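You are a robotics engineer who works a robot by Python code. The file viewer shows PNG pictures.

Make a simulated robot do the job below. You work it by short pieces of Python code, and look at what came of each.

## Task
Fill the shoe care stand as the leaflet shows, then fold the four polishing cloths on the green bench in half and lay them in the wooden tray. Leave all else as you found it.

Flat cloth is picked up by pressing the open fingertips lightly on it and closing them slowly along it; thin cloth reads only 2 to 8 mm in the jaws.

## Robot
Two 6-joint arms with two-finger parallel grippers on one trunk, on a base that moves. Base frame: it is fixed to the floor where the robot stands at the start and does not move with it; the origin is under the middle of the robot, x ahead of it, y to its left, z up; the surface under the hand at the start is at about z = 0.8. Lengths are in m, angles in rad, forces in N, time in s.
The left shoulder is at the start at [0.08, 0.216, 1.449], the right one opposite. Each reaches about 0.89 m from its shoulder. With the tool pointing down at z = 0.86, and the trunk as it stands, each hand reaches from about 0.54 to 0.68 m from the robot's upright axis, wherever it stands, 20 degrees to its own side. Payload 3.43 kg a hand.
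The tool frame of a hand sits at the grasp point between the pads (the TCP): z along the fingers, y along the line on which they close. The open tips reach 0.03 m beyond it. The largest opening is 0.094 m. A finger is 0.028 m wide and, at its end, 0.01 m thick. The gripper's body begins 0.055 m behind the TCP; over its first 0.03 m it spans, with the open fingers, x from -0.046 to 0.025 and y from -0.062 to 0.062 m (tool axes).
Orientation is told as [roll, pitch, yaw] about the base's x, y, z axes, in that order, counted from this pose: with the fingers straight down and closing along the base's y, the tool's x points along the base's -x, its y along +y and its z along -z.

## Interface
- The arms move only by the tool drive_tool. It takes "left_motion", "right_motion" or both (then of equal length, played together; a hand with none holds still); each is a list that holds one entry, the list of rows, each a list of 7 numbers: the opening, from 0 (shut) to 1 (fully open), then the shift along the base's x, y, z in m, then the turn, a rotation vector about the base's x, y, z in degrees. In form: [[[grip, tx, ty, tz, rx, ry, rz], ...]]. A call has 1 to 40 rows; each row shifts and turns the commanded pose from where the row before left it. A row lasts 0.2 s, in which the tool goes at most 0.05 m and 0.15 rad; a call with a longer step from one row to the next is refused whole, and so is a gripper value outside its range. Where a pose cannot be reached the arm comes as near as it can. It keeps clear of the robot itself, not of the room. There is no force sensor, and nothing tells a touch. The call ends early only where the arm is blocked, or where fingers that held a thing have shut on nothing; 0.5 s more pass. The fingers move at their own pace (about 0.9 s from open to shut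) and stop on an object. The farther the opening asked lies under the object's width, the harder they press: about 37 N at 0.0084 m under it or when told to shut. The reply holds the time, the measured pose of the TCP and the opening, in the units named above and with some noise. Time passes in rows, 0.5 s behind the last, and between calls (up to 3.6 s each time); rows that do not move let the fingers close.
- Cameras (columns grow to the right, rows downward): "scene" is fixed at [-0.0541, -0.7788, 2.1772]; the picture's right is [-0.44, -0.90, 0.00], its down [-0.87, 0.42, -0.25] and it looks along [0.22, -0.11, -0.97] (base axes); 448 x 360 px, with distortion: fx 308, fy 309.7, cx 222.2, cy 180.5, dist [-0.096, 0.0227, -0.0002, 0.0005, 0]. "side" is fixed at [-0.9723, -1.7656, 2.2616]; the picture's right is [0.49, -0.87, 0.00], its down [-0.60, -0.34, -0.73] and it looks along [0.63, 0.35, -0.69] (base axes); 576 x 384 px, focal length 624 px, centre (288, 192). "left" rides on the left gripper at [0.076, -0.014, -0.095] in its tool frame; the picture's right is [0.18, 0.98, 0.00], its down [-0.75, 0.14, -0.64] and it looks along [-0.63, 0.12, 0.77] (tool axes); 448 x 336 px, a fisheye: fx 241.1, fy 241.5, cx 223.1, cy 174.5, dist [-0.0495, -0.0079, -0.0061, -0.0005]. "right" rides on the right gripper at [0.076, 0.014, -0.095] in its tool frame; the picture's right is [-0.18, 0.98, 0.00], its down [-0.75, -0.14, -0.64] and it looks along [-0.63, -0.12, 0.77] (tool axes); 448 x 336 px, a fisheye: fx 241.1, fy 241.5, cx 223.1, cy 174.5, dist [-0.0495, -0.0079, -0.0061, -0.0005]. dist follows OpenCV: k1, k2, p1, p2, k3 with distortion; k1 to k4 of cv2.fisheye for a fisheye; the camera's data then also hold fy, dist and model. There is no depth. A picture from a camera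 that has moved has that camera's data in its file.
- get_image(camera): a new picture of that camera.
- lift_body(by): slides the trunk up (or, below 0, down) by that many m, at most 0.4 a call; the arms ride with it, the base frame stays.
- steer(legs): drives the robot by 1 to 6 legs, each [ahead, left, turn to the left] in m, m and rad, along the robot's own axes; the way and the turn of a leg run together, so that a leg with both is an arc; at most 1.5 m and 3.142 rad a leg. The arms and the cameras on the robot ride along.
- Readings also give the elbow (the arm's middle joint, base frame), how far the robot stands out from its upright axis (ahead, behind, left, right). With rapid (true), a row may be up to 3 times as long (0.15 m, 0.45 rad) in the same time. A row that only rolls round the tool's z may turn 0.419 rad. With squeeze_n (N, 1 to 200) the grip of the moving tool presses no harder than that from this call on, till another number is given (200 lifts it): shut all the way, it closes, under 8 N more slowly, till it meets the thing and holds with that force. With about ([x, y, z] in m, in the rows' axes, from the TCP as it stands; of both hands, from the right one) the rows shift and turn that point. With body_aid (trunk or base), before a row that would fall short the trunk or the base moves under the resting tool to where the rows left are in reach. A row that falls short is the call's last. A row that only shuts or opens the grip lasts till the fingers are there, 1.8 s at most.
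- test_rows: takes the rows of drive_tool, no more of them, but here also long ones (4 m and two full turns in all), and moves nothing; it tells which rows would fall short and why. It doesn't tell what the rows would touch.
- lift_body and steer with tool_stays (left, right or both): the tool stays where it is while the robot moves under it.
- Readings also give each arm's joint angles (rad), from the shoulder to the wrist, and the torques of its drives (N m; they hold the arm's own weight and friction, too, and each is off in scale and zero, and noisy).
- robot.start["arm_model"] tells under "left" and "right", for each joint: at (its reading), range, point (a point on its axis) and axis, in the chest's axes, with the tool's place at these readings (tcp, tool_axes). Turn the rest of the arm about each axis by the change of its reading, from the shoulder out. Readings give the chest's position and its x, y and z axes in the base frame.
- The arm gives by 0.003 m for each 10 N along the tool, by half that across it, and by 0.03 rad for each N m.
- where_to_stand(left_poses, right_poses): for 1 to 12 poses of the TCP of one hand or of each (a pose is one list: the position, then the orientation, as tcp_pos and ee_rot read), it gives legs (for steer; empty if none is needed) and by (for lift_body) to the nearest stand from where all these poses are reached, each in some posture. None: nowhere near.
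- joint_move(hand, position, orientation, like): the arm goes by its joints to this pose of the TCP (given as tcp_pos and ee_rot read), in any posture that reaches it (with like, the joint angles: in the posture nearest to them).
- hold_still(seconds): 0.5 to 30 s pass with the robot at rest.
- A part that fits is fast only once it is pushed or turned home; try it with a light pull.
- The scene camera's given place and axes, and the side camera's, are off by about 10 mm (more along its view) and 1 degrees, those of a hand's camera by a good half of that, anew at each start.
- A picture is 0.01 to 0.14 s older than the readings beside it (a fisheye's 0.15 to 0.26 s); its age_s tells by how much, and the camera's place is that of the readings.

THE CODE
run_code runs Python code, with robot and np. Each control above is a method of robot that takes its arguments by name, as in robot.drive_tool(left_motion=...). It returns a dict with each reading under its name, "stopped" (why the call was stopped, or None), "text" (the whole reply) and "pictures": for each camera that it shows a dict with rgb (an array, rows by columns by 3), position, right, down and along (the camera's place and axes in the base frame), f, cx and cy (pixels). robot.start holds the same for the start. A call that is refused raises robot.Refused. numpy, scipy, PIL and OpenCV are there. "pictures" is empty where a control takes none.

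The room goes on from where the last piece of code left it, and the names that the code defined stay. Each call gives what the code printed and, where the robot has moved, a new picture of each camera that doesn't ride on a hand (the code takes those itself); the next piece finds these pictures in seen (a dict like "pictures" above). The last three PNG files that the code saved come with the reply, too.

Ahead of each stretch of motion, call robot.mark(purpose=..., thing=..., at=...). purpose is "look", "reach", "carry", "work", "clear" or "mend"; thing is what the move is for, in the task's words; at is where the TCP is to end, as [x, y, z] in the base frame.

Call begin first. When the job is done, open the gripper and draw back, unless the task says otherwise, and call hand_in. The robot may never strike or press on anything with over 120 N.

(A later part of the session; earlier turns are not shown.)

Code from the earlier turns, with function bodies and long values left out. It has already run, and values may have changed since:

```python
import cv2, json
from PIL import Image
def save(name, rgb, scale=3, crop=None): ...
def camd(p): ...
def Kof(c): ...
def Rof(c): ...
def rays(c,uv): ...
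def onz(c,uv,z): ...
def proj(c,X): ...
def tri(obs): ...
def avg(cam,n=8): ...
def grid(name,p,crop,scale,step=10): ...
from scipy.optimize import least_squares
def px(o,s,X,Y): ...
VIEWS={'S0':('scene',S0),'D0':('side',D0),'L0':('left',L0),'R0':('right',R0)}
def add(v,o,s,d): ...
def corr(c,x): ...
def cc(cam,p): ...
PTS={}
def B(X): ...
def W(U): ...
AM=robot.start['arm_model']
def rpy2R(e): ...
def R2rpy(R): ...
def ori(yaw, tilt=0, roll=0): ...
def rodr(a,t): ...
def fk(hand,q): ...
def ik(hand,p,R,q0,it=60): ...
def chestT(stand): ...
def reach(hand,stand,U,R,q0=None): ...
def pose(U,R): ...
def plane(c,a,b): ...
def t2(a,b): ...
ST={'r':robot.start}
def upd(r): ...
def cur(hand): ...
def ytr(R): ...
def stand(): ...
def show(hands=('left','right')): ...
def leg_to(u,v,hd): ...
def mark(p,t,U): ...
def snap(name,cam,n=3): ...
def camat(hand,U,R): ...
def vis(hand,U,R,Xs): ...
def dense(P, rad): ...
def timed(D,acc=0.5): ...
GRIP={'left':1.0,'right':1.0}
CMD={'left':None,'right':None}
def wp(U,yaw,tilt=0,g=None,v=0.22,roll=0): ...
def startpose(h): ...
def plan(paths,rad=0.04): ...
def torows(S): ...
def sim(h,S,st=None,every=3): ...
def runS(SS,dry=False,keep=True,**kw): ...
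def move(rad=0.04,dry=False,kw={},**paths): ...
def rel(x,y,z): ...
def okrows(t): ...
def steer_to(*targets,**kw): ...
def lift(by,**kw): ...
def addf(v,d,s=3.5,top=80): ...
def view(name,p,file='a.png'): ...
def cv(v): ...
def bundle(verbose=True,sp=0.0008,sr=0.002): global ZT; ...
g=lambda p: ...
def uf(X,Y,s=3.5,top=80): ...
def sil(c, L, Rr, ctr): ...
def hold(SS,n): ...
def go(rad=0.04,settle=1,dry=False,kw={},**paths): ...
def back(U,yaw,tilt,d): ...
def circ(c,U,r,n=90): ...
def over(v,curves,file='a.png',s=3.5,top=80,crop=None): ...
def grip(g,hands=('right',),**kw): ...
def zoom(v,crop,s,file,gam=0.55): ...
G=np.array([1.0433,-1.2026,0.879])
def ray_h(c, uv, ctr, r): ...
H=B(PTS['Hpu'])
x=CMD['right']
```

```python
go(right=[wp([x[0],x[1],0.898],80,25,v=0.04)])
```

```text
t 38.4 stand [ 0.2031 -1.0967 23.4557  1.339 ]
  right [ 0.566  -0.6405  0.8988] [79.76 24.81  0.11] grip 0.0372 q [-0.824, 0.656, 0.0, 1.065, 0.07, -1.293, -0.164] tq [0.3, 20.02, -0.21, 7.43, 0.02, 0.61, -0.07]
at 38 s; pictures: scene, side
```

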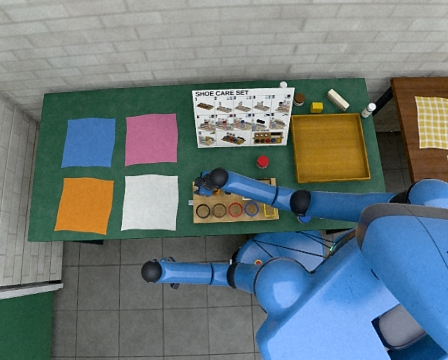

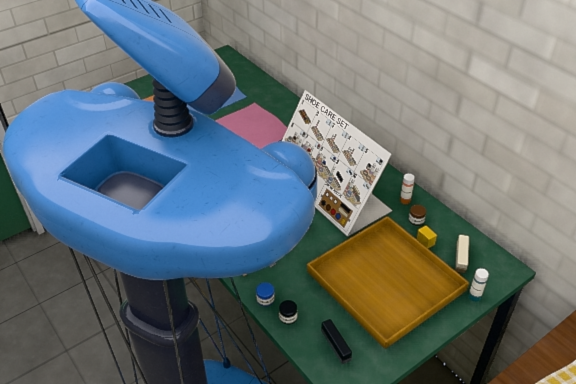

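```python
def hand_spheres(hand,g):
    s=[]; w=g*0.094/2
    for sg in (-1,1):
        for z in (0.025,0.012):
            for x_ in (-0.009,0.009): s.append((x_,sg*(w+0.005),z,0.0055))
        for z in (0.0,-0.015,-0.03,-0.045):
            for x_ in (-0.008,0.008): s.append((x_,sg*(w+0.009),z,0.009))
    for y in (-0.047,-0.024,0,0.024,0.047):
        for x_ in (-0.031,0.01):
            for z in (-0.07,-0.10): s.append((x_,y,z,0.017))
    s+=[(0,0,-0.135,0.046),(0,0,-0.16,0.04),(0.08,0.014 if hand=='right' else -0.014,-0.10,0.028),(0.055,0,-0.125,0.018)]
    return np.array(s)
def body_spheres(hand,s,st,q0=None):
    R=ori(*s[3:6]); q,e,pts=reach(hand,st,s[:3],R,q0)
    hs=hand_spheres(hand,s[6]); X=s[:3]+B(hs[:,:3]@R.T); r=list(hs[:,3]); X=list(X); lab=['finger']*24+['body']*20+['wrist']*2+['cam']*2
    for t in np.linspace(0,1,8): X.append(pts[3]+(pts[5]-pts[3])*t); r.append(0.05); lab.append('forearm')
    for t in np.linspace(0,1,8): X.append(pts[1]+(pts[3]-pts[1])*t); r.append(0.065); lab.append('upper')
    return np.array(X),np.array(r),lab,q,e
def d_cyl(X,c,r,z1): 
    a=np.maximum(np.hypot(X[:,0]-c[0],X[:,1]-c[1])-r,0); b=np.maximum(X[:,2]-z1,0); return np.hypot(a,b)
def d_box(X,c,ang,hx,hy,z1):
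    a=np.radians(ang); d=X[:,:2]-np.array(c[:2]); l=np.c_[d@[np.cos(a),np.sin(a)],d@[-np.sin(a),np.cos(a)]]
    return np.linalg.norm(np.c_[np.maximum(np.abs(l)-[hx,hy],0),np.maximum(X[:,2]-z1,0)],axis=1)
def d_leaf(X):
    o=np.array([0.773,-1.052,0.80]); e2=np.array([0.15,0,0.265]); L=np.linalg.norm(e2); e2/=L; d=X-o
    a=np.clip(d[:,1],0,0.424); b=np.clip(d@e2,0,L); return np.linalg.norm(d-a[:,None]*[0,1,0]-b[:,None]*e2,axis=1)-0.004
def d_tray(X):
    return np.min([d_box(X,(0.583,-1.251),0,.004,.17,.835),d_box(X,(0.904,-1.251),0,.004,.17,.835),d_box(X,(0.743,-1.085),0,.165,.004,.835),d_box(X,(0.743,-1.417),0,.165,.004,.835)],axis=0)
OBJ={'pu':('c',B(PTS['Hpu']),.0175,.923),'or':('c',B(PTS['cor']),.0175,.908),'te':('c',B(PTS['cte']),.0175,.908),
 'jk':('c',B(PTS['jblack']),.025,.847),'jbr':('c',B(PTS['jbrown']),.025,.847),'jr':('c',B(PTS['jred']),.025,.847),'jb':('c',B(PTS['jblue']),.025,.847),
 'sp':('b',(0.951,-1.214),88,.025,.0165,.844),'wb':('b',(0.986,-1.328),40,.058,.015,.84),'bb':('b',(0.484,-1.33),78,.058,.015,.84)}
for n in ['Hpu','Hor','Hte']: OBJ[n]=('c',B(PTS[n]),.024,.839)
for n in ['Hk','Hbr','Hr','Hb']: OBJ[n]=('c',B(PTS[n]),.032,.833)
def clear(hand,S,st=None,skip=(),thr=0.03):
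    q=None if st else ST['r'][hand+'_joint angles']; st=st or stand(); res={}; emax=0; lim=9
    rg=np.array(AM[hand]['range'])
    for i,s in enumerate(S):
        X,r,lab,q,e=body_spheres(hand,s,st,q); emax=max(emax,e)
        m=np.minimum(q-rg[:,0],rg[:,1]-q); m[2]=9; lim=min(lim,m.min())
        D={'leaflet':d_leaf(X),'tray':d_tray(X),'wall':1.122-X[:,0],'bench':d_box(X,(0.742,-0.666),0,.378,.836,.80),'board':d_box(X,(0.515,-0.791),0,.095,.19,.815)}
        for n,o in OBJ.items(): D[n]=d_cyl(X,*o[1:]) if o[0]=='c' else d_box(X,*o[1:])
        for n,d in D.items():
            if n in skip: continue
            d=d-r; k=d.argmin()
            if n not in res or d[k]<res[n][0]: res[n]=(round(float(d[k]),3),i,lab[k])
    print('rows',len(S)-1,'ik err %.4f'%emax,'joint margin %.2f'%lim,{n:v for n,v in res.items() if v[0]<thr})
Go=np.array([1.0315,-1.0446,0.879])
for yaw,tilt in [(55,25),(65,25),(75,25),(65,30),(45,30)]:
    clear('right',[np.r_[Go,yaw,tilt,0,0.7],np.r_[Go+[0,-0.02,0.07],yaw,tilt,0,0.7]],skip=('or',),thr=0.07)
```

```text
rows 1 ik err 1.1642 joint margin 0.00 {'leaflet': (0.024, 0, 'forearm'), 'wall': (0.036, 1, 'body'), 'bench': (0.047, 0, 'finger'), 'jbr': (0.059, 0, 'finger')}
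rows 1 ik err 1.1340 joint margin 0.00 {'leaflet': (0.034, 0, 'forearm'), 'wall': (0.032, 1, 'body'), 'bench': (0.047, 0, 'finger'), 'jbr': (0.061, 0, 'cam')}
rows 1 ik err 0.0346 joint margin 0.00 {'leaflet': (0.041, 1, 'body'), 'wall': (0.028, 0, 'body'), 'bench': (0.047, 0, 'finger'), 'jbr': (0.061, 0, 'cam')}
rows 1 ik err 1.1667 joint margin 0.00 {'leaflet': (0.038, 1, 'body'), 'wall': (0.034, 0, 'body'), 'bench': (0.047, 0, 'finger'), 'jbr': (0.051, 0, 'cam'), 'sp': (0.064, 0, 'cam')}
rows 1 ik err 0.0000 joint margin 0.48 {'leaflet': (0.021, 0, 'forearm'), 'tray': (0.067, 0, 'cam'), 'wall': (0.044, 1, 'finger'), 'bench': (0.047, 0, 'finger'), 'jbr': (0.052, 0, 'finger')}
at 38 s; pictures: none, as the robot has not moved
```

```python
for yaw,tilt in [(55,30),(60,30),(65,30),(60,35),(70,35)]:
    print(yaw,tilt,reach('right',stand(),Go,ori(yaw,tilt))[0].round(2),end=' ')
    clear('right',[np.r_[Go,yaw,tilt,0,0.7],np.r_[Go+[0,-0.02,0.07],yaw,tilt,0,0.7]],st=stand(),skip=('or',),thr=0.06)
```

```text
55 30 [ 0.19  1.04  0.    0.22  0.44 -0.91 -0.96] rows 1 ik err 1.1546 joint margin 0.00 {'leaflet': (0.033, 0, 'forearm'), 'wall': (0.04, 1, 'body'), 'bench': (0.047, 0, 'finger'), 'jbr': (0.053, 0, 'cam')}
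60 30 [ 0.2   1.08  0.    0.16  0.48 -0.92 -1.07] rows 1 ik err 1.1831 joint margin 0.00 {'leaflet': (0.038, 1, 'body'), 'wall': (0.037, 1, 'body'), 'bench': (0.047, 0, 'finger'), 'jbr': (0.052, 0, 'cam')}
65 30 [ 0.21  1.14  0.    0.03  0.51 -0.91 -1.19] rows 1 ik err 1.1667 joint margin 0.00 {'leaflet': (0.038, 1, 'body'), 'wall': (0.034, 0, 'body'), 'bench': (0.047, 0, 'finger'), 'jbr': (0.051, 0, 'cam')}
60 35 [ 0.22  1.01  0.    0.26  0.57 -0.92 -1.13] rows 1 ik err 0.0028 joint margin 0.23 {'leaflet': (0.036, 1, 'body'), 'wall': (0.04, 0, 'body'), 'bench': (0.048, 0, 'finger'), 'jbr': (0.042, 0, 'cam'), 'sp': (0.056, 0, 'cam')}
70 35 [ 0.24  1.1   0.    0.08  0.63 -0.95 -1.35] rows 1 ik err 1.2535 joint margin 0.00 {'leaflet': (0.041, 1, 'body'), 'wall': (0.034, 0, 'body'), 'bench': (0.048, 0, 'finger'), 'jbr': (0.04, 0, 'cam'), 'sp': (0.051, 0, 'cam')}
at 38 s; pictures: none, as the robot has not moved
```

```python
Go=np.array([1.0315,-1.0446,0.882])
for yaw,tilt in [(45,35),(50,35),(50,40),(55,40),(50,45),(55,45)]:
    print(yaw,tilt,reach('right',stand(),Go,ori(yaw,tilt))[0].round(2),end=' ')
    clear('right',[np.r_[Go+[0,0,0.07],yaw,tilt,0,0.6],np.r_[Go+[0,0,0.035],yaw,tilt,0,0.6],np.r_[Go,yaw,tilt,0,0.6]],st=stand(),skip=('or',),thr=0.05)
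```

```text
45 35 [ 0.18  0.81  0.    0.66  0.38 -0.97 -0.69] rows 2 ik err 0.0000 joint margin 0.62 {'leaflet': (0.022, 0, 'wrist'), 'wall': (0.046, 0, 'finger')}
50 35 [ 0.2   0.85  0.    0.58  0.44 -0.98 -0.82] rows 2 ik err 0.0000 joint margin 0.55 {'leaflet': (0.025, 0, 'body'), 'wall': (0.046, 2, 'finger'), 'jbr': (0.049, 2, 'cam')}
50 40 [ 0.21  0.8   0.    0.66  0.52 -0.94 -0.87] rows 2 ik err 0.0000 joint margin 0.62 {'leaflet': (0.026, 0, 'body'), 'wall': (0.045, 2, 'finger'), 'jbr': (0.04, 2, 'cam')}
55 40 [ 0.23  0.85  0.    0.55  0.59 -0.95 -1.01] rows 2 ik err 0.0000 joint margin 0.52 {'leaflet': (0.029, 0, 'body'), 'wall': (0.045, 2, 'finger'), 'jbr': (0.037, 2, 'cam')}
50 45 [ 0.23  0.75  0.    0.7   0.61 -0.9  -0.94] rows 2 ik err 0.0000 joint margin 0.67 {'leaflet': (0.025, 0, 'body'), 'tray': (0.041, 2, 'cam'), 'wall': (0.044, 0, 'finger'), 'jbr': (0.031, 2, 'cam'), 'sp': (0.048, 2, 'cam')}
55 45 [ 0.24  0.81  0.    0.6   0.68 -0.92 -1.08] rows 2 ik err 0.0000 joint margin 0.56 {'leaflet': (0.026, 0, 'body'), 'tray': (0.045, 2, 'cam'), 'wall': (0.044, 0, 'finger'), 'jbr': (0.027, 2, 'cam'), 'sp': (0.043, 2, 'cam')}
at 38 s; pictures: none, as the robot has not moved
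```

```python
def fwd(yaw): return np.array([np.cos(np.radians(yaw)),np.sin(np.radians(yaw)),0])
mark('carry','purple bottle',[x[0],x[1],0.894])
go(right=[wp([x[0],x[1],0.894],80,25,v=0.03)],settle=0)
mark('clear','purple bottle',[x[0],x[1],0.894])
grip(0.62)
p0=CMD['right'][:3]
pre=Go-0.055*fwd(55)+[0,0,0.03]
P1=[wp(p0-0.07*fwd(80)+[0,0,0.04],78,26,0.62,0.15),wp([0.62,-0.95,0.945],62,30,0.7),wp([0.72,-1.16,0.95],42,35,0.7),wp([0.94,-1.18,0.945],52,38,0.7),wp(pre,55,38,0.7,0.12)]
SS=hold(plan(dict(right=P1),[0.04,0.12,0.12,0.05,0]),1)
clear('right',SS['right'],thr=0.04)
```

```text
t 38.9 stand [ 0.2031 -1.0967 23.4499  1.3391]
  right [ 0.5662 -0.6402  0.8953] [79.76 24.92  0.11] grip 0.0372 q [-0.824, 0.656, 0.0, 1.052, 0.072, -1.281, -0.166] tq [0.52, 20.1, -0.19, 7.77, 0.05, 0.51, -0.09]
t 39.7 stand [ 0.2031 -1.0967 23.4499  1.3391]
  right [ 0.5664 -0.6398  0.8951] [79.76 24.92  0.11] grip 0.0582 q [-0.824, 0.658, 0.0, 1.051, 0.072, -1.279, -0.166] tq [0.41, 19.75, -0.27, 7.19, 0.03, 0.43, -0.09]
rows 25 ik err 0.0000 joint margin 0.26 {'leaflet': (0.038, 25, 'body'), 'pu': (0.011, 0, 'finger'), 'or': (0.027, 24, 'finger'), 'jbr': (0.039, 23, 'finger'), 'Hpu': (0.025, 0, 'finger')}
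at 40 s; pictures: scene, side
```

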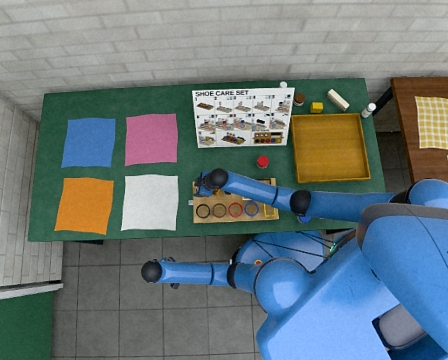

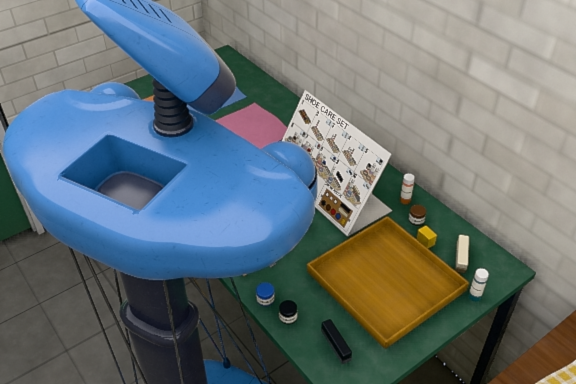

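```python
P1=P1[:-1]+[wp(pre,55,38,0.7,0.14),wp(Go,55,38,0.7,0.07)]
SS=hold(plan(dict(right=P1),[0.04,0.12,0.12,0.05,0.02,0]),1)
clear('right',SS['right'],thr=0.04)
mark('reach','orange bottle',Go)
runS(SS); show(['right'])
snap('R15','right'); c=cv('R15')
over('R15',[circ(c,[Go[0],Go[1],0.9083],0.017,40),circ(c,[Go[0],Go[1],0.800],0.017,40)])
```

```text
rows 28 ik err 0.0000 joint margin 0.26 {'leaflet': (0.038, 23, 'body'), 'pu': (0.011, 0, 'finger'), 'or': (0.015, 28, 'finger'), 'jbr': (0.039, 22, 'finger'), 'Hpu': (0.025, 0, 'finger')}
t 45.7 stand [ 0.2031 -1.0971 23.4499  1.3391]
  right [ 1.0307 -1.0447  0.8824] [54.55 37.93  0.17] grip 0.0653 q [0.218, 0.864, 0.0, 0.546, 0.541, -0.972, -0.972] tq [-0.02, 22.49, -0.2, 6.82, 0.44, 0.45, -0.07]
at 46 s; pictures: scene, side, a.png
```

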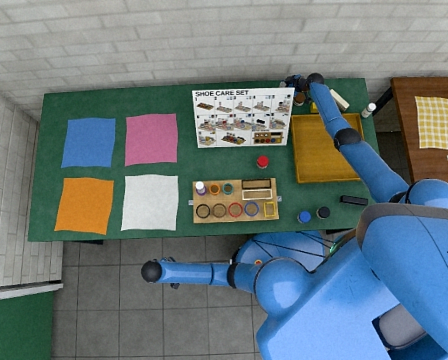

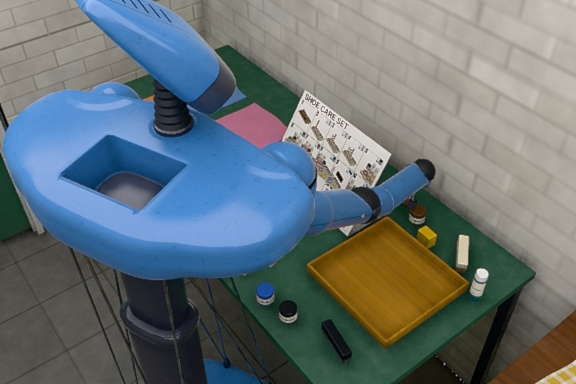

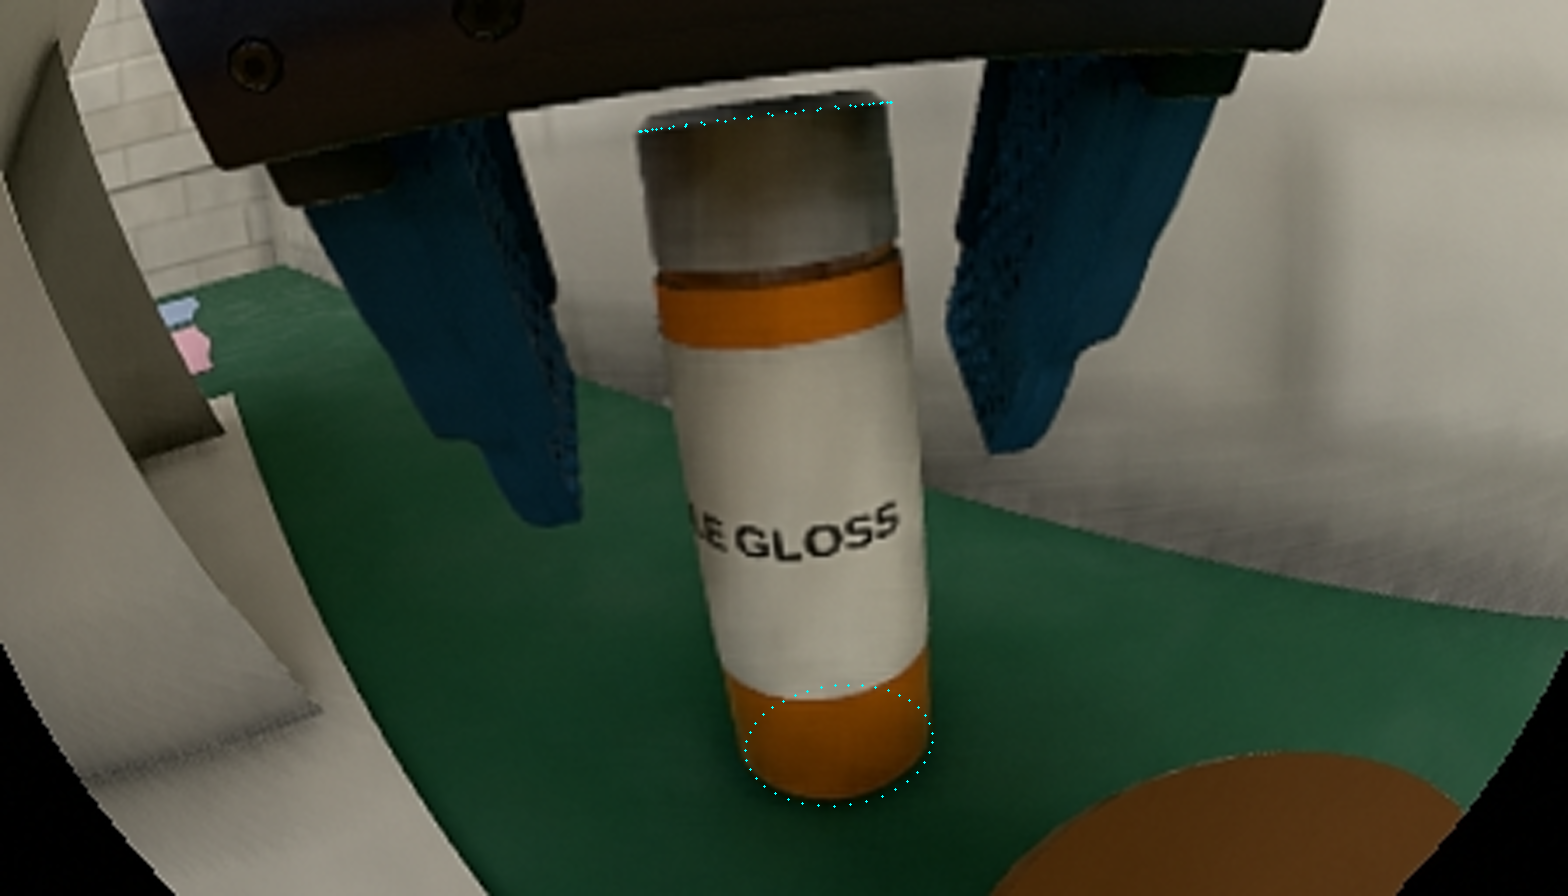

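```python
def close(hands=('right',),n=3,**kw):
    r=upd(robot.drive_tool(**{h+'_motion':[[[0,0,0,0,0,0,0]]*n] for h in hands},**kw))
    for h in hands: GRIP[h]=0.0
    show(hands)
close(n=2)
H=B(PTS['Hor'])
PC=[wp(Go+[0,0,0.02],55,38,v=0.06),wp(Go+[0,-0.005,0.075],55,38,v=0.10),wp([0.95,-1.18,0.96],50,38,v=.18),wp([0.72,-1.16,0.96],45,38,v=.2),wp([0.60,-0.92,0.96],68,38,v=.2),wp([H[0],H[1],0.96],80,38,v=.2),wp([H[0],H[1],0.928],80,38,v=0.06)]
SS=hold(plan(dict(right=PC),[0.01,0.03,0.06,0.12,0.12,0.025,0]),2)
SS['right'][:,6]=0.37; clear('right',SS['right'],skip=('or',),thr=0.04); SS['right'][:,6]=0
```

```text
t 47.6 stand [ 0.2031 -1.0969 23.4499  1.3392]
  right [ 1.0311 -1.0447  0.8827] [55.07 37.99  0.11] grip 0.0372 q [0.22, 0.869, 0.0, 0.534, 0.548, -0.97, -0.988] tq [-0.02, 19.7, -0.29, 5.27, 0.15, -0.13, -0.04]
rows 30 ik err 0.0000 joint margin 0.23 {'leaflet': (0.022, 5, 'body'), 'pu': (0.017, 30, 'finger')}
at 48 s; pictures: scene, side
```

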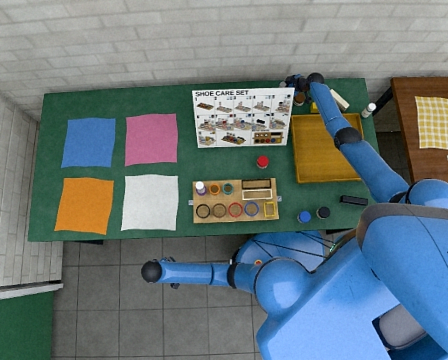

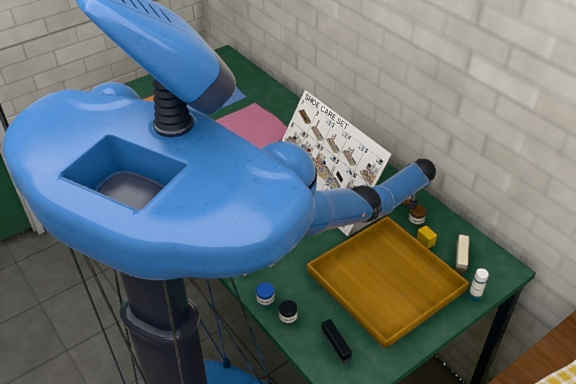

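```python
PC=[wp(Go+[0,-0.003,0.02],55,38,v=0.06),wp([1.033,-1.075,0.953],55,38,v=0.10),wp([0.98,-1.20,0.957],50,38,v=.18),wp([0.72,-1.17,0.957],45,38,v=.2),wp([0.60,-0.92,0.957],68,38,v=.2),wp([H[0],H[1],0.957],80,38,v=.2),wp([H[0],H[1],0.928],80,38,v=0.06)]
SS=hold(plan(dict(right=PC),[0.01,0.025,0.07,0.12,0.12,0.02,0]),2)
def chk(SS,g,h='right',**k):
    S=SS[h].copy(); S[:,6]=g; clear(h,S,**k)
def heldclear(S,dz,r,skip=()):
    X=S[:,:3]-[0,0,dz]; out={}
    for n,o in OBJ.items():
        if n in skip: continue
        d=d_cyl(X,o[1],o[2]+r,o[3]) if o[0]=='c' else d_box(X,o[1],o[2],o[3]+r,o[4]+r,o[5])
        if d.min()<0.03: out[n]=(round(float(d.min()),3),int(d.argmin()))
    print('held',out)
chk(SS,0.37,skip=('or',),thr=0.04); heldclear(SS['right'],0.0824,0.0175,('or',))
mark('carry','orange bottle',[H[0],H[1],0.897])
runS(SS); show(['right'])
def hoverpic(name,H,r_in,r_out,dz,r):
    snap(name,'right'); c=cv(name); p,R=cur('right')
    over(name,[circ(c,H,r_in,40),circ(c,H,r_out,40),circ(c,p-[0,0,dz],r,20)],s=6,crop=(110,170,360,336))
hoverpic('R16',H,0.0185,0.024,0.0824,0.017)
```

```text
rows 31 ik err 0.0000 joint margin 0.23 {'leaflet': (0.039, 4, 'body'), 'pu': (0.017, 31, 'finger')}
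held {'pu': (0.026, 28), 'jbr': (0.025, 5), 'Hpu': (0.02, 29), 'Hor': (0.007, 29), 'Hte': (0.019, 29)}
t 54.0 stand [ 0.2031 -1.0965 23.4557  1.3391]
  right [ 0.5646 -0.6997  0.9274] [79.76 37.87  0.11] grip 0.0372 q [-0.771, 0.365, 0.0, 1.56, 0.136, -1.278, -0.208] tq [0.47, 16.39, -0.21, 7.36, 0.1, 0.7, -0.1]
at 54 s; pictures: scene, side, a.png
```

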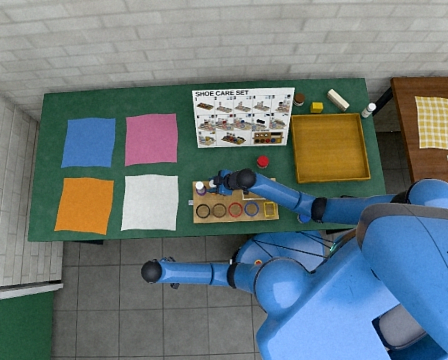

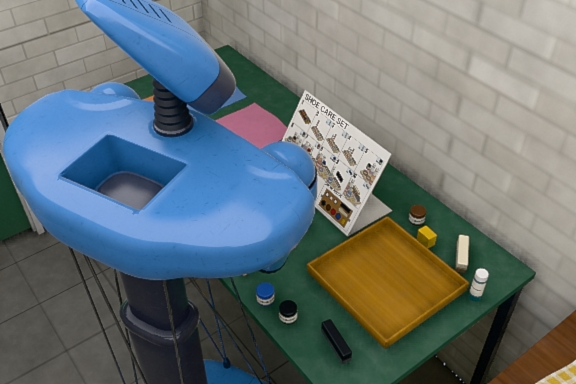

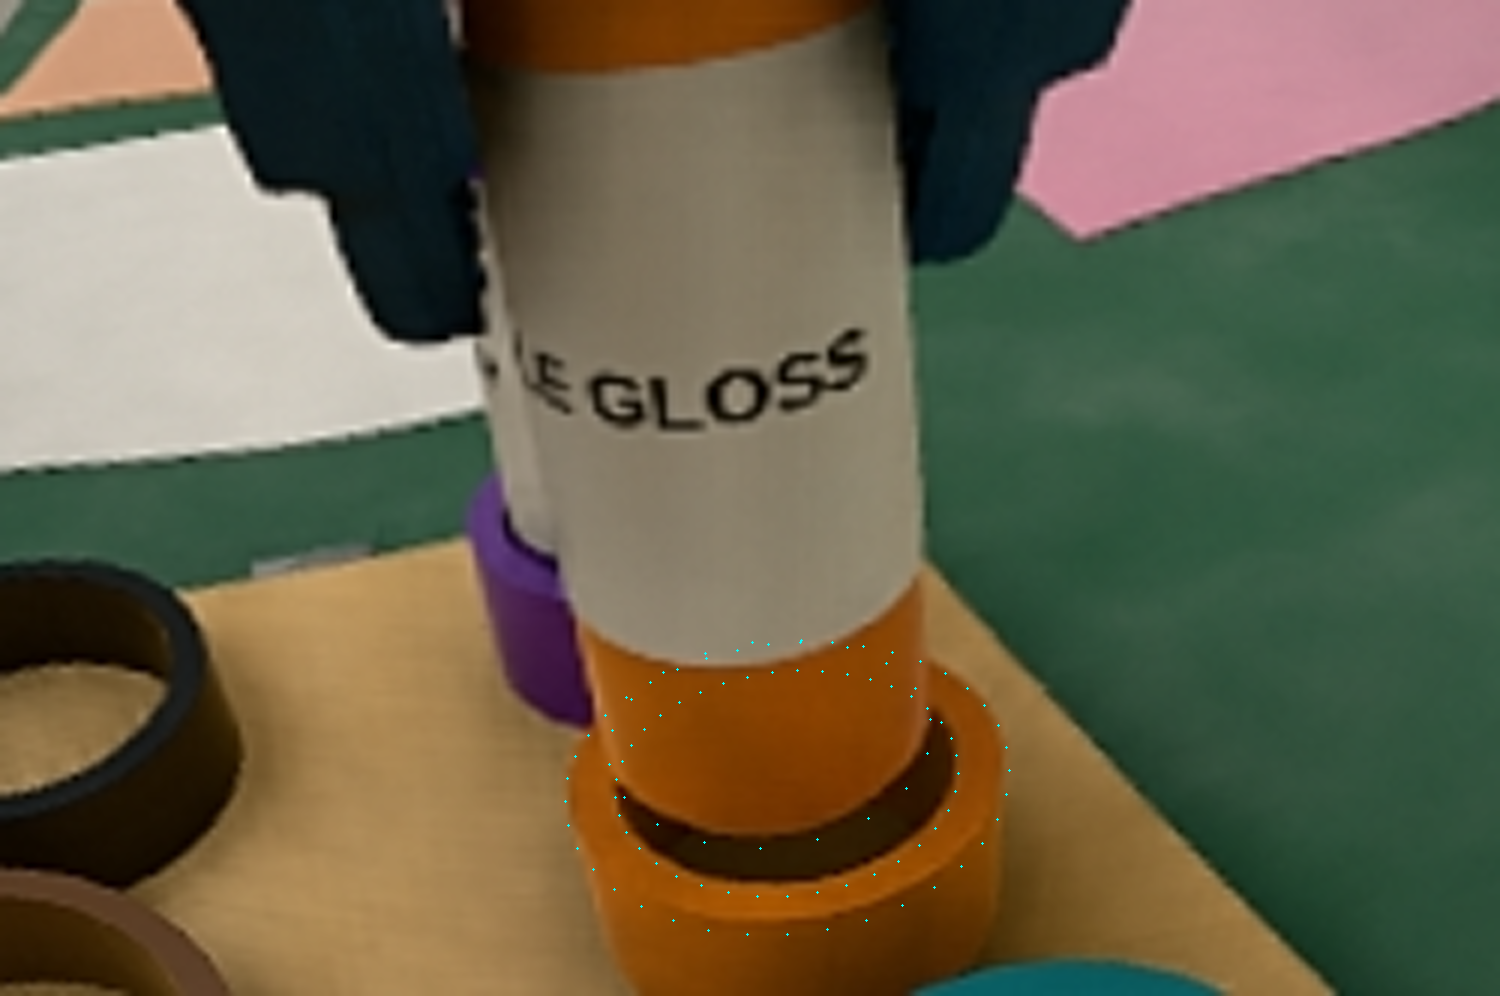

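```python
x=CMD['right'][:3]+[0.0006,0.0002,0]
go(right=[wp([x[0],x[1],0.916],80,38,v=0.025),wp([x[0],x[1],0.8955],80,38,v=0.04)],rad=0.005,settle=0)
hoverpic('R17',H,0.0185,0.024,0.0824,0.017)
```

```text
t 55.4 stand [ 0.2026 -1.0977 23.4499  1.3393]
  right [ 0.5653 -0.6996  0.8986] [79.76 38.22  0.11] grip 0.0372 q [-0.77, 0.349, 0.0, 1.489, 0.145, -1.187, -0.223] tq [0.86, 11.86, -0.25, 5.31, 0.02, 0.01, -0.18]
at 55 s; pictures: scene, side, a.png
```

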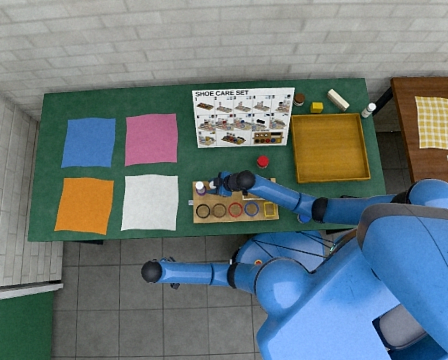

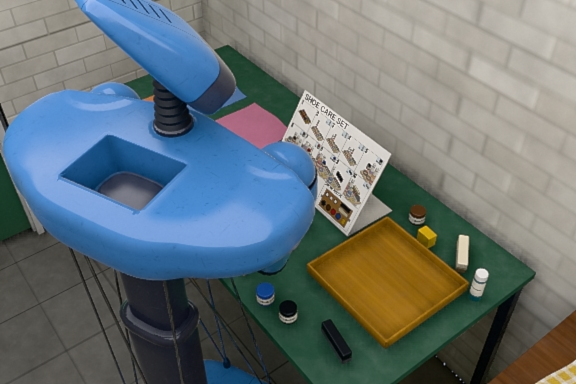

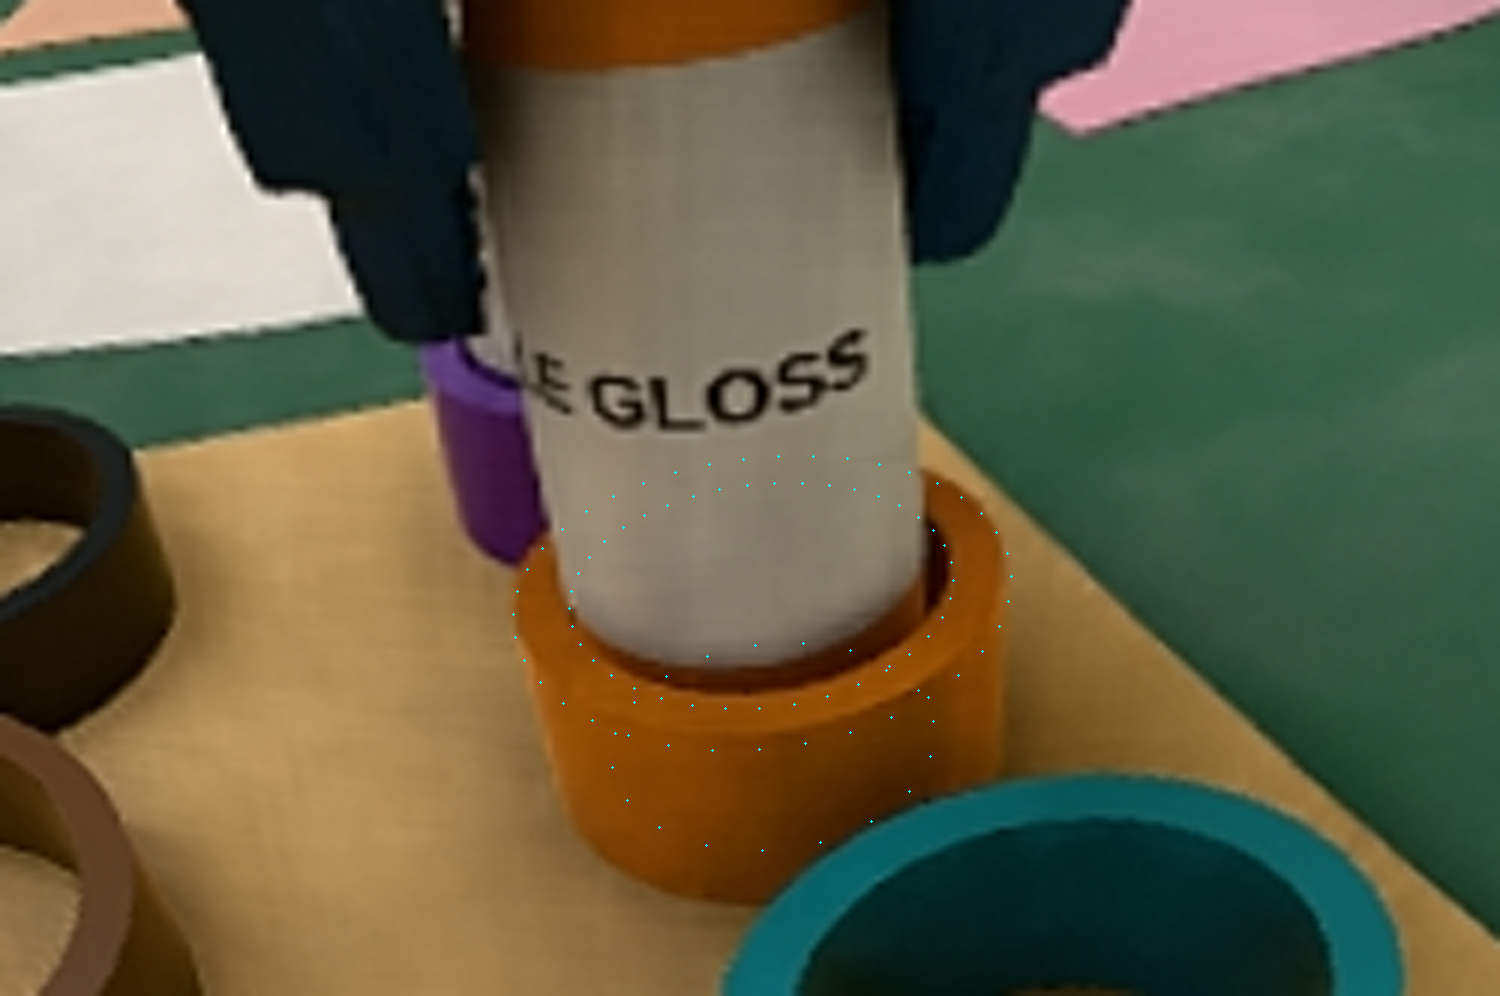

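```python
mark('clear','orange bottle',CMD['right'][:3])
grip(0.62)
OBJ['or']=('c',B(PTS['Hor']),.0175,.923)
p0=CMD['right'][:3]
Gt=np.r_[B(PTS['cte'])[:2],0.880]; print(Gt)
P1=[wp(p0-0.07*fwd(80)+[0,0,0.035],78,36,0.62,0.15),wp([0.62,-1.0,0.935],55,30,0.7),wp([0.74,-1.38,0.935],-5,25,0.7),wp(Gt-0.055*fwd(-12)+[0,0,0.03],-12,25,0.7,0.16),wp(Gt,-12,25,0.7,0.07)]
SS=hold(plan(dict(right=P1),[0.04,0.12,0.08,0.02,0]),1)
clear('right',SS['right'],thr=0.04)
mark('reach','teal bottle',Gt)
runS(SS); show(['right'])
snap('R18','right'); c=cv('R18')
over('R18',[circ(c,[Gt[0],Gt[1],0.9083],0.017,40),circ(c,[Gt[0],Gt[1],0.800],0.017,40)])
```

```text
t 56.2 stand [ 0.2032 -1.0966 23.4557  1.3391]
  right [ 0.5654 -0.7002  0.8952] [79.76 38.22  0.23] grip 0.058 q [-0.77, 0.344, 0.0, 1.487, 0.147, -1.18, -0.225] tq [0.36, 14.83, -0.27, 7.62, 0.04, 0.64, -0.07]
[ 0.9058 -1.4488  0.88  ]
rows 27 ik err 0.0000 joint margin 0.18 {'tray': (0.015, 27, 'finger'), 'pu': (0.021, 0, 'finger'), 'or': (0.011, 1, 'finger'), 'te': (0.015, 27, 'finger'), 'Hor': (0.028, 0, 'finger')}
t 61.9 stand [ 0.2031 -1.0969 23.4499  1.3391]
  right [ 0.904  -1.4491  0.8801] [-11.63  24.92  -0.11] grip 0.0663 q [0.763, 0.387, 0.0, 1.45, 0.061, -1.41, -0.145] tq [0.4, 16.07, -0.26, 6.83, 0.06, 0.54, -0.1]
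at 62 s; pictures: scene, side, a.png
```

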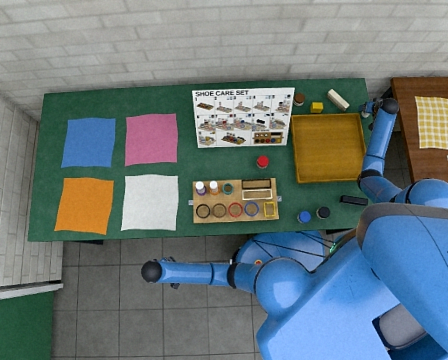

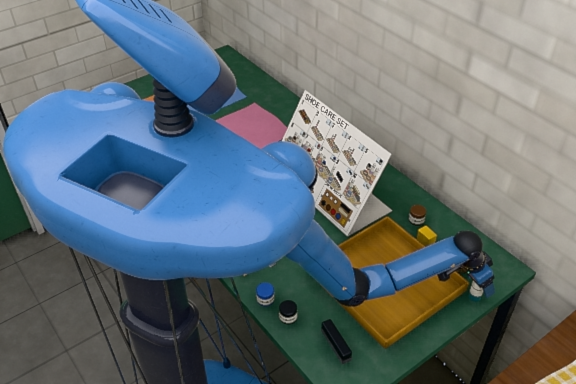

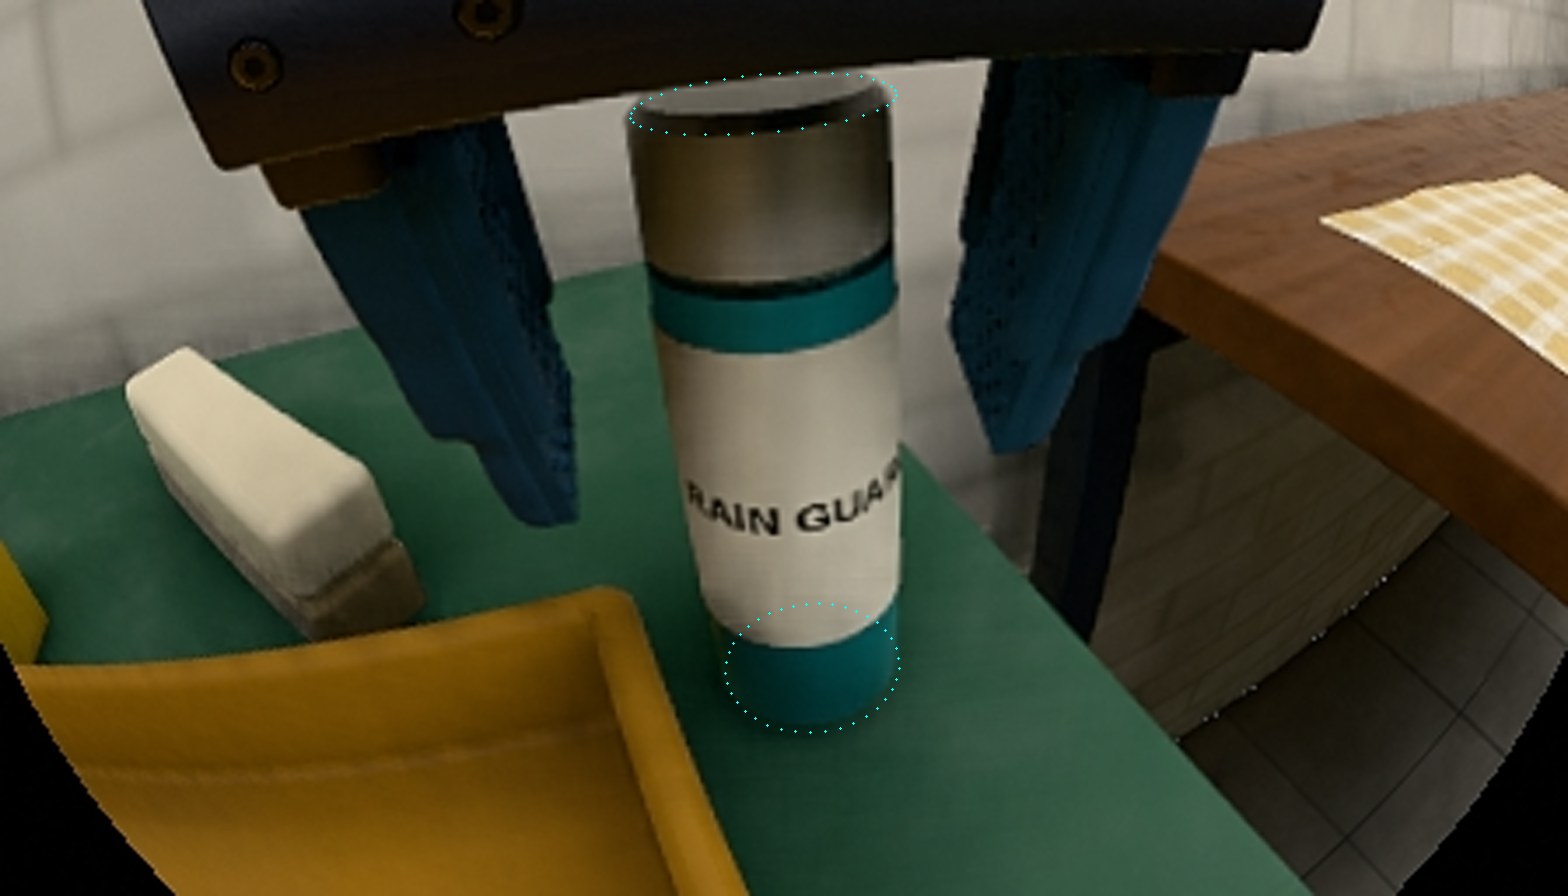

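```python
close(n=2)
H=B(PTS['Hte'])+[-0.0003,0.0005,0]; T_=H-0.001*fwd(80)
PC=[wp(Gt+[0,0,0.02],-12,25,v=0.06),wp(Gt+[-0.005,0,0.07],-12,25,v=0.12),wp([0.72,-1.17,0.952],35,25,v=.2),wp([0.61,-0.93,0.952],66,25,v=.2),wp([T_[0],T_[1],0.952],80,25,v=.18),wp([T_[0],T_[1],0.926],80,25,v=0.06)]
SS=hold(plan(dict(right=PC),[0.01,0.025,0.12,0.1,0.02,0]),2)
chk(SS,0.37,skip=('te',),thr=0.03); heldclear(SS['right'],0.080,0.0175,('te',))
mark('carry','teal bottle',[H[0],H[1],0.895])
if abs(ST['r']['right_grip_width']-0.037)<0.003:
    runS(SS); show(['right'])
    hoverpic('R19',H,0.0185,0.024,0.080,0.017)
```

```text
t 63.3 stand [ 0.2033 -1.0971 23.4499  1.3391]
  right [ 0.9045 -1.449   0.8803] [-12.03  24.81  -0.11] grip 0.0369 q [0.761, 0.389, 0.0, 1.45, 0.058, -1.41, -0.138] tq [0.44, 16.32, -0.22, 7.51, 0.03, 0.55, -0.1]
rows 28 ik err 0.0000 joint margin 0.19 {'tray': (0.015, 0, 'finger'), 'or': (0.019, 25, 'finger')}
held {'or': (0.025, 25), 'Hor': (0.02, 26), 'Hte': (0.007, 26)}
t 69.1 stand [ 0.2031 -1.0965 23.4557  1.3391]
  right [ 0.5645 -0.7599  0.9256] [79.76 25.1   0.23] grip 0.0369 q [-0.738, 0.335, 0.0, 1.677, 0.108, -1.587, -0.222] tq [0.08, 14.66, -0.27, 7.03, 0.03, 0.39, -0.06]
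at 69 s; pictures: scene, side, a.png
```

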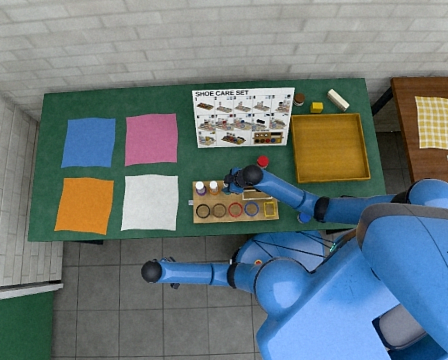

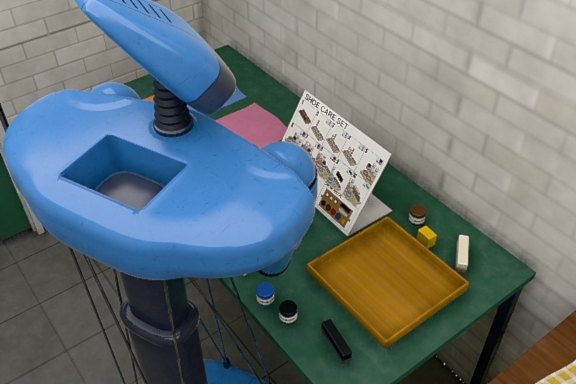

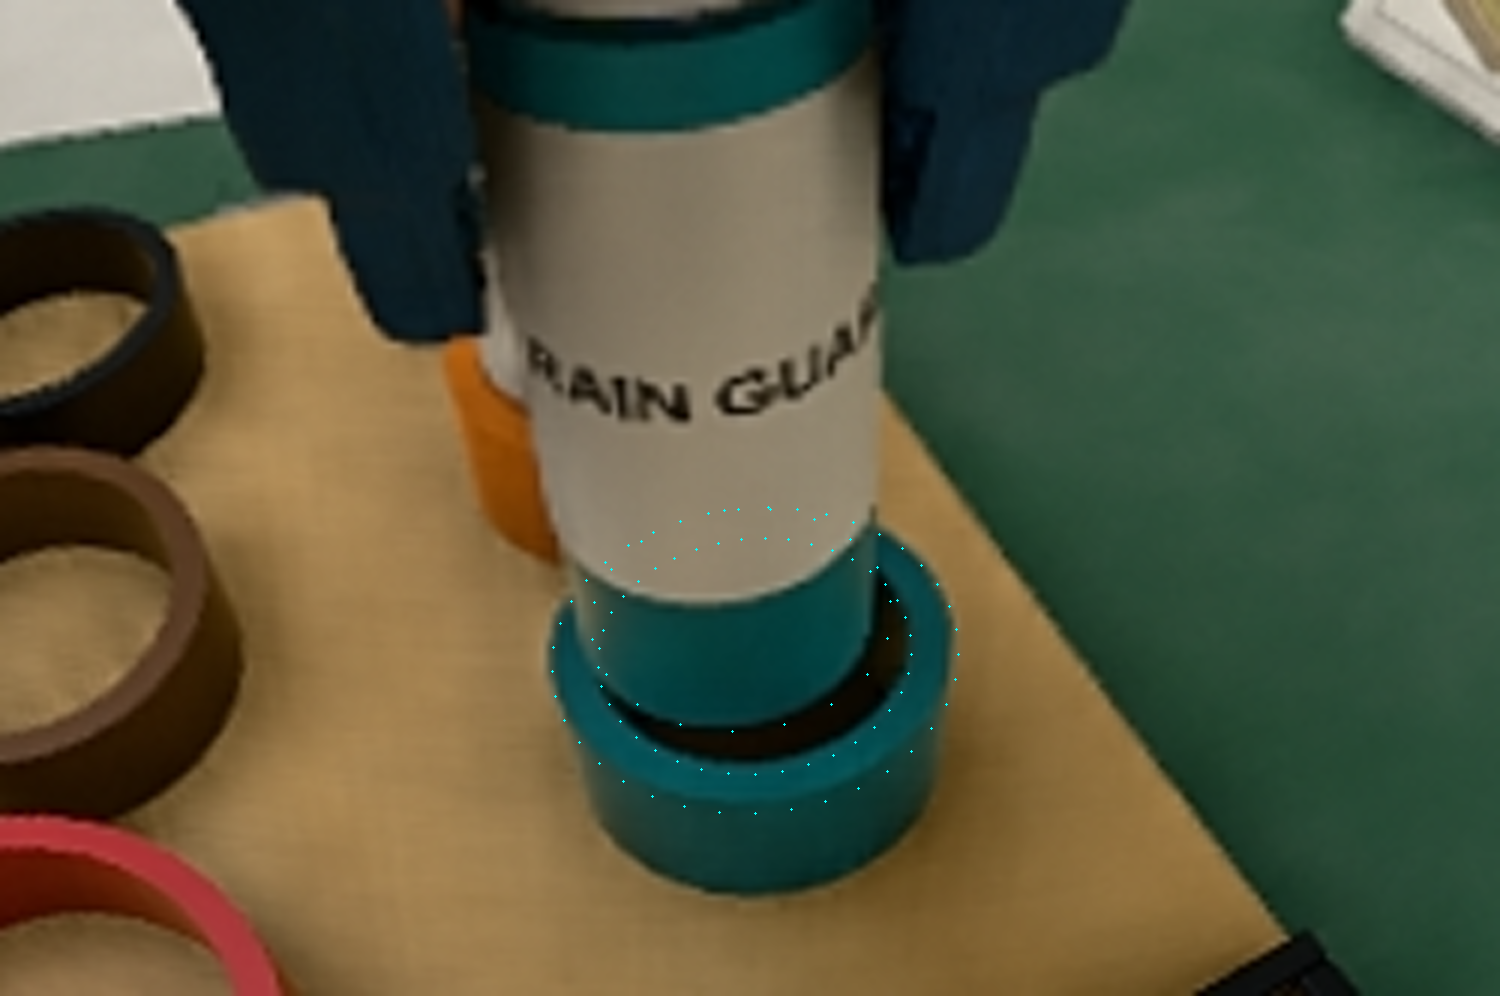

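```python
def uc(X,Y,s=6,crop=(110,170)): return (447-(X/s-.5+crop[0]),335-(Y/s-.5+crop[1]))
def dcurve(uv,pts):
    out=[]
    for p in pts:
        a=uv[:-1];d=uv[1:]-a; t=np.clip(((p-a)*d).sum(1)/np.maximum((d*d).sum(1),1e-12),0,1); e=p-(a+t[:,None]*d); k=np.linalg.norm(e,axis=1).argmin()
        out.append((d[k,0]*e[k,1]-d[k,1]*e[k,0])/np.linalg.norm(d[k]))
    return np.array(out)
def circ3(c,C,ax,r,n=120):
    e1=np.cross(ax,[0,1,0]);e1/=np.linalg.norm(e1);e2=np.cross(ax,e1);a=np.linspace(0,2*np.pi,n)
    return proj(c,W(C+r*(np.cos(a)[:,None]*e1+np.sin(a)[:,None]*e2)))
def fitcyl(c,C0,circles,sils,rs,tiltsd=0.01):
    o=B(c['position'])
    def f(x):
        C=x[:3];ax=np.array([x[3],x[4],1]);ax/=np.linalg.norm(ax); out=[x[3:5]/tiltsd*0.4]
        for h,r,pts in circles: out.append(dcurve(circ3(c,C+h*ax,ax,r),np.array(pts)))
        for d in B(rays(c,sils)) if len(sils) else []:
            n=np.cross(d,ax);n/=np.linalg.norm(n); out.append([(abs((C-o)@n)-rs)/np.linalg.norm(C+0.03*ax-o)*241])
        return np.concatenate(out)
    s=least_squares(f,np.r_[C0,0,0],x_scale=0.001); return s.x,np.sqrt((s.fun**2).mean())
def fitring(c,C0,circles,zsd=0.0005):
    def f(x): return np.concatenate([[(x[2]-C0[2])/zsd*0.4]]+[dcurve(circ(c,x+[0,0,h],r,120),np.array(pts)) for h,r,pts in circles])
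    s=least_squares(f,np.array(C0,float),x_scale=0.001); return s.x,np.sqrt((s.fun**2).mean())
def BOT(a,b,d): return [(0.0256,0.0173,a),(0.081,0.0173,b),(0.0,0.0152,d)]
print('ref R11',fitcyl(cv('R11'),[.566,-.64,.847],BOT([uf(800,650),uf(730,627),uf(880,622)],[uf(760,353),uf(675,335),uf(880,320)],[uf(812,725)]),[uf(685,440),uf(712,610),uf(906,500),uf(905,585)],0.0173))
print('   ring',fitring(cv('R11'),[.566,-.64,.839],[(0,.024,[uf(700,700),uf(936,690),uf(820,791)]),(0,.0185,[uf(820,764)]),(-0.024,.024,[uf(822,838)])]))
c=cv('R19')
print('teal',fitcyl(c,[.565,-.76,.841],BOT([uc(710,604),uc(600,580),uc(840,560)],[uc(640,131),uc(520,110),uc(840,82)],[uc(740,727)]),[uc(525,370),uc(560,545),uc(882,270),uc(877,500)],0.0173))
print('   ring',fitring(c,[.566,-.76,.839],[(0,.024,[uc(548,665),uc(952,635),uc(750,800)]),(0,.0185,[uc(750,762),uc(908,630)]),(-0.024,.024,[uc(760,892)])]))
```

```text
ref R11 (array([ 0.5668, -0.6379,  0.8458, -0.0009,  0.0117]), np.float64(0.40953803725212307))
   ring (array([ 0.5662, -0.6394,  0.8387]), np.float64(0.45982346425749787))
teal (array([ 0.5638, -0.7565,  0.8394,  0.0082, -0.001 ]), np.float64(0.21617578580607172))
   ring (array([ 0.5658, -0.7586,  0.8388]), np.float64(0.19462242538179209))
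at 69 s; pictures: none, as the robot has not moved
```

```python
x=CMD['right'][:3]+[0.002,-0.0016,0]
go(right=[wp([x[0],x[1],0.9265],80,25,v=0.012),wp([x[0],x[1],0.918],80,25,v=0.02),wp([x[0],x[1],0.899],80,25,v=0.04)],rad=0.001,settle=0)
hoverpic('R20',H,0.0185,0.024,0.0862,0.017)
```

```text
t 70.5 stand [ 0.203  -1.0969 23.4557  1.3392]
  right [ 0.5667 -0.7614  0.9008] [79.76 25.21  0.23] grip 0.0369 q [-0.733, 0.314, 0.0, 1.627, 0.11, -1.515, -0.234] tq [0.08, 13.47, -0.3, 6.07, -0.02, 0.23, -0.08]
at 70 s; pictures: scene, side, a.png
```

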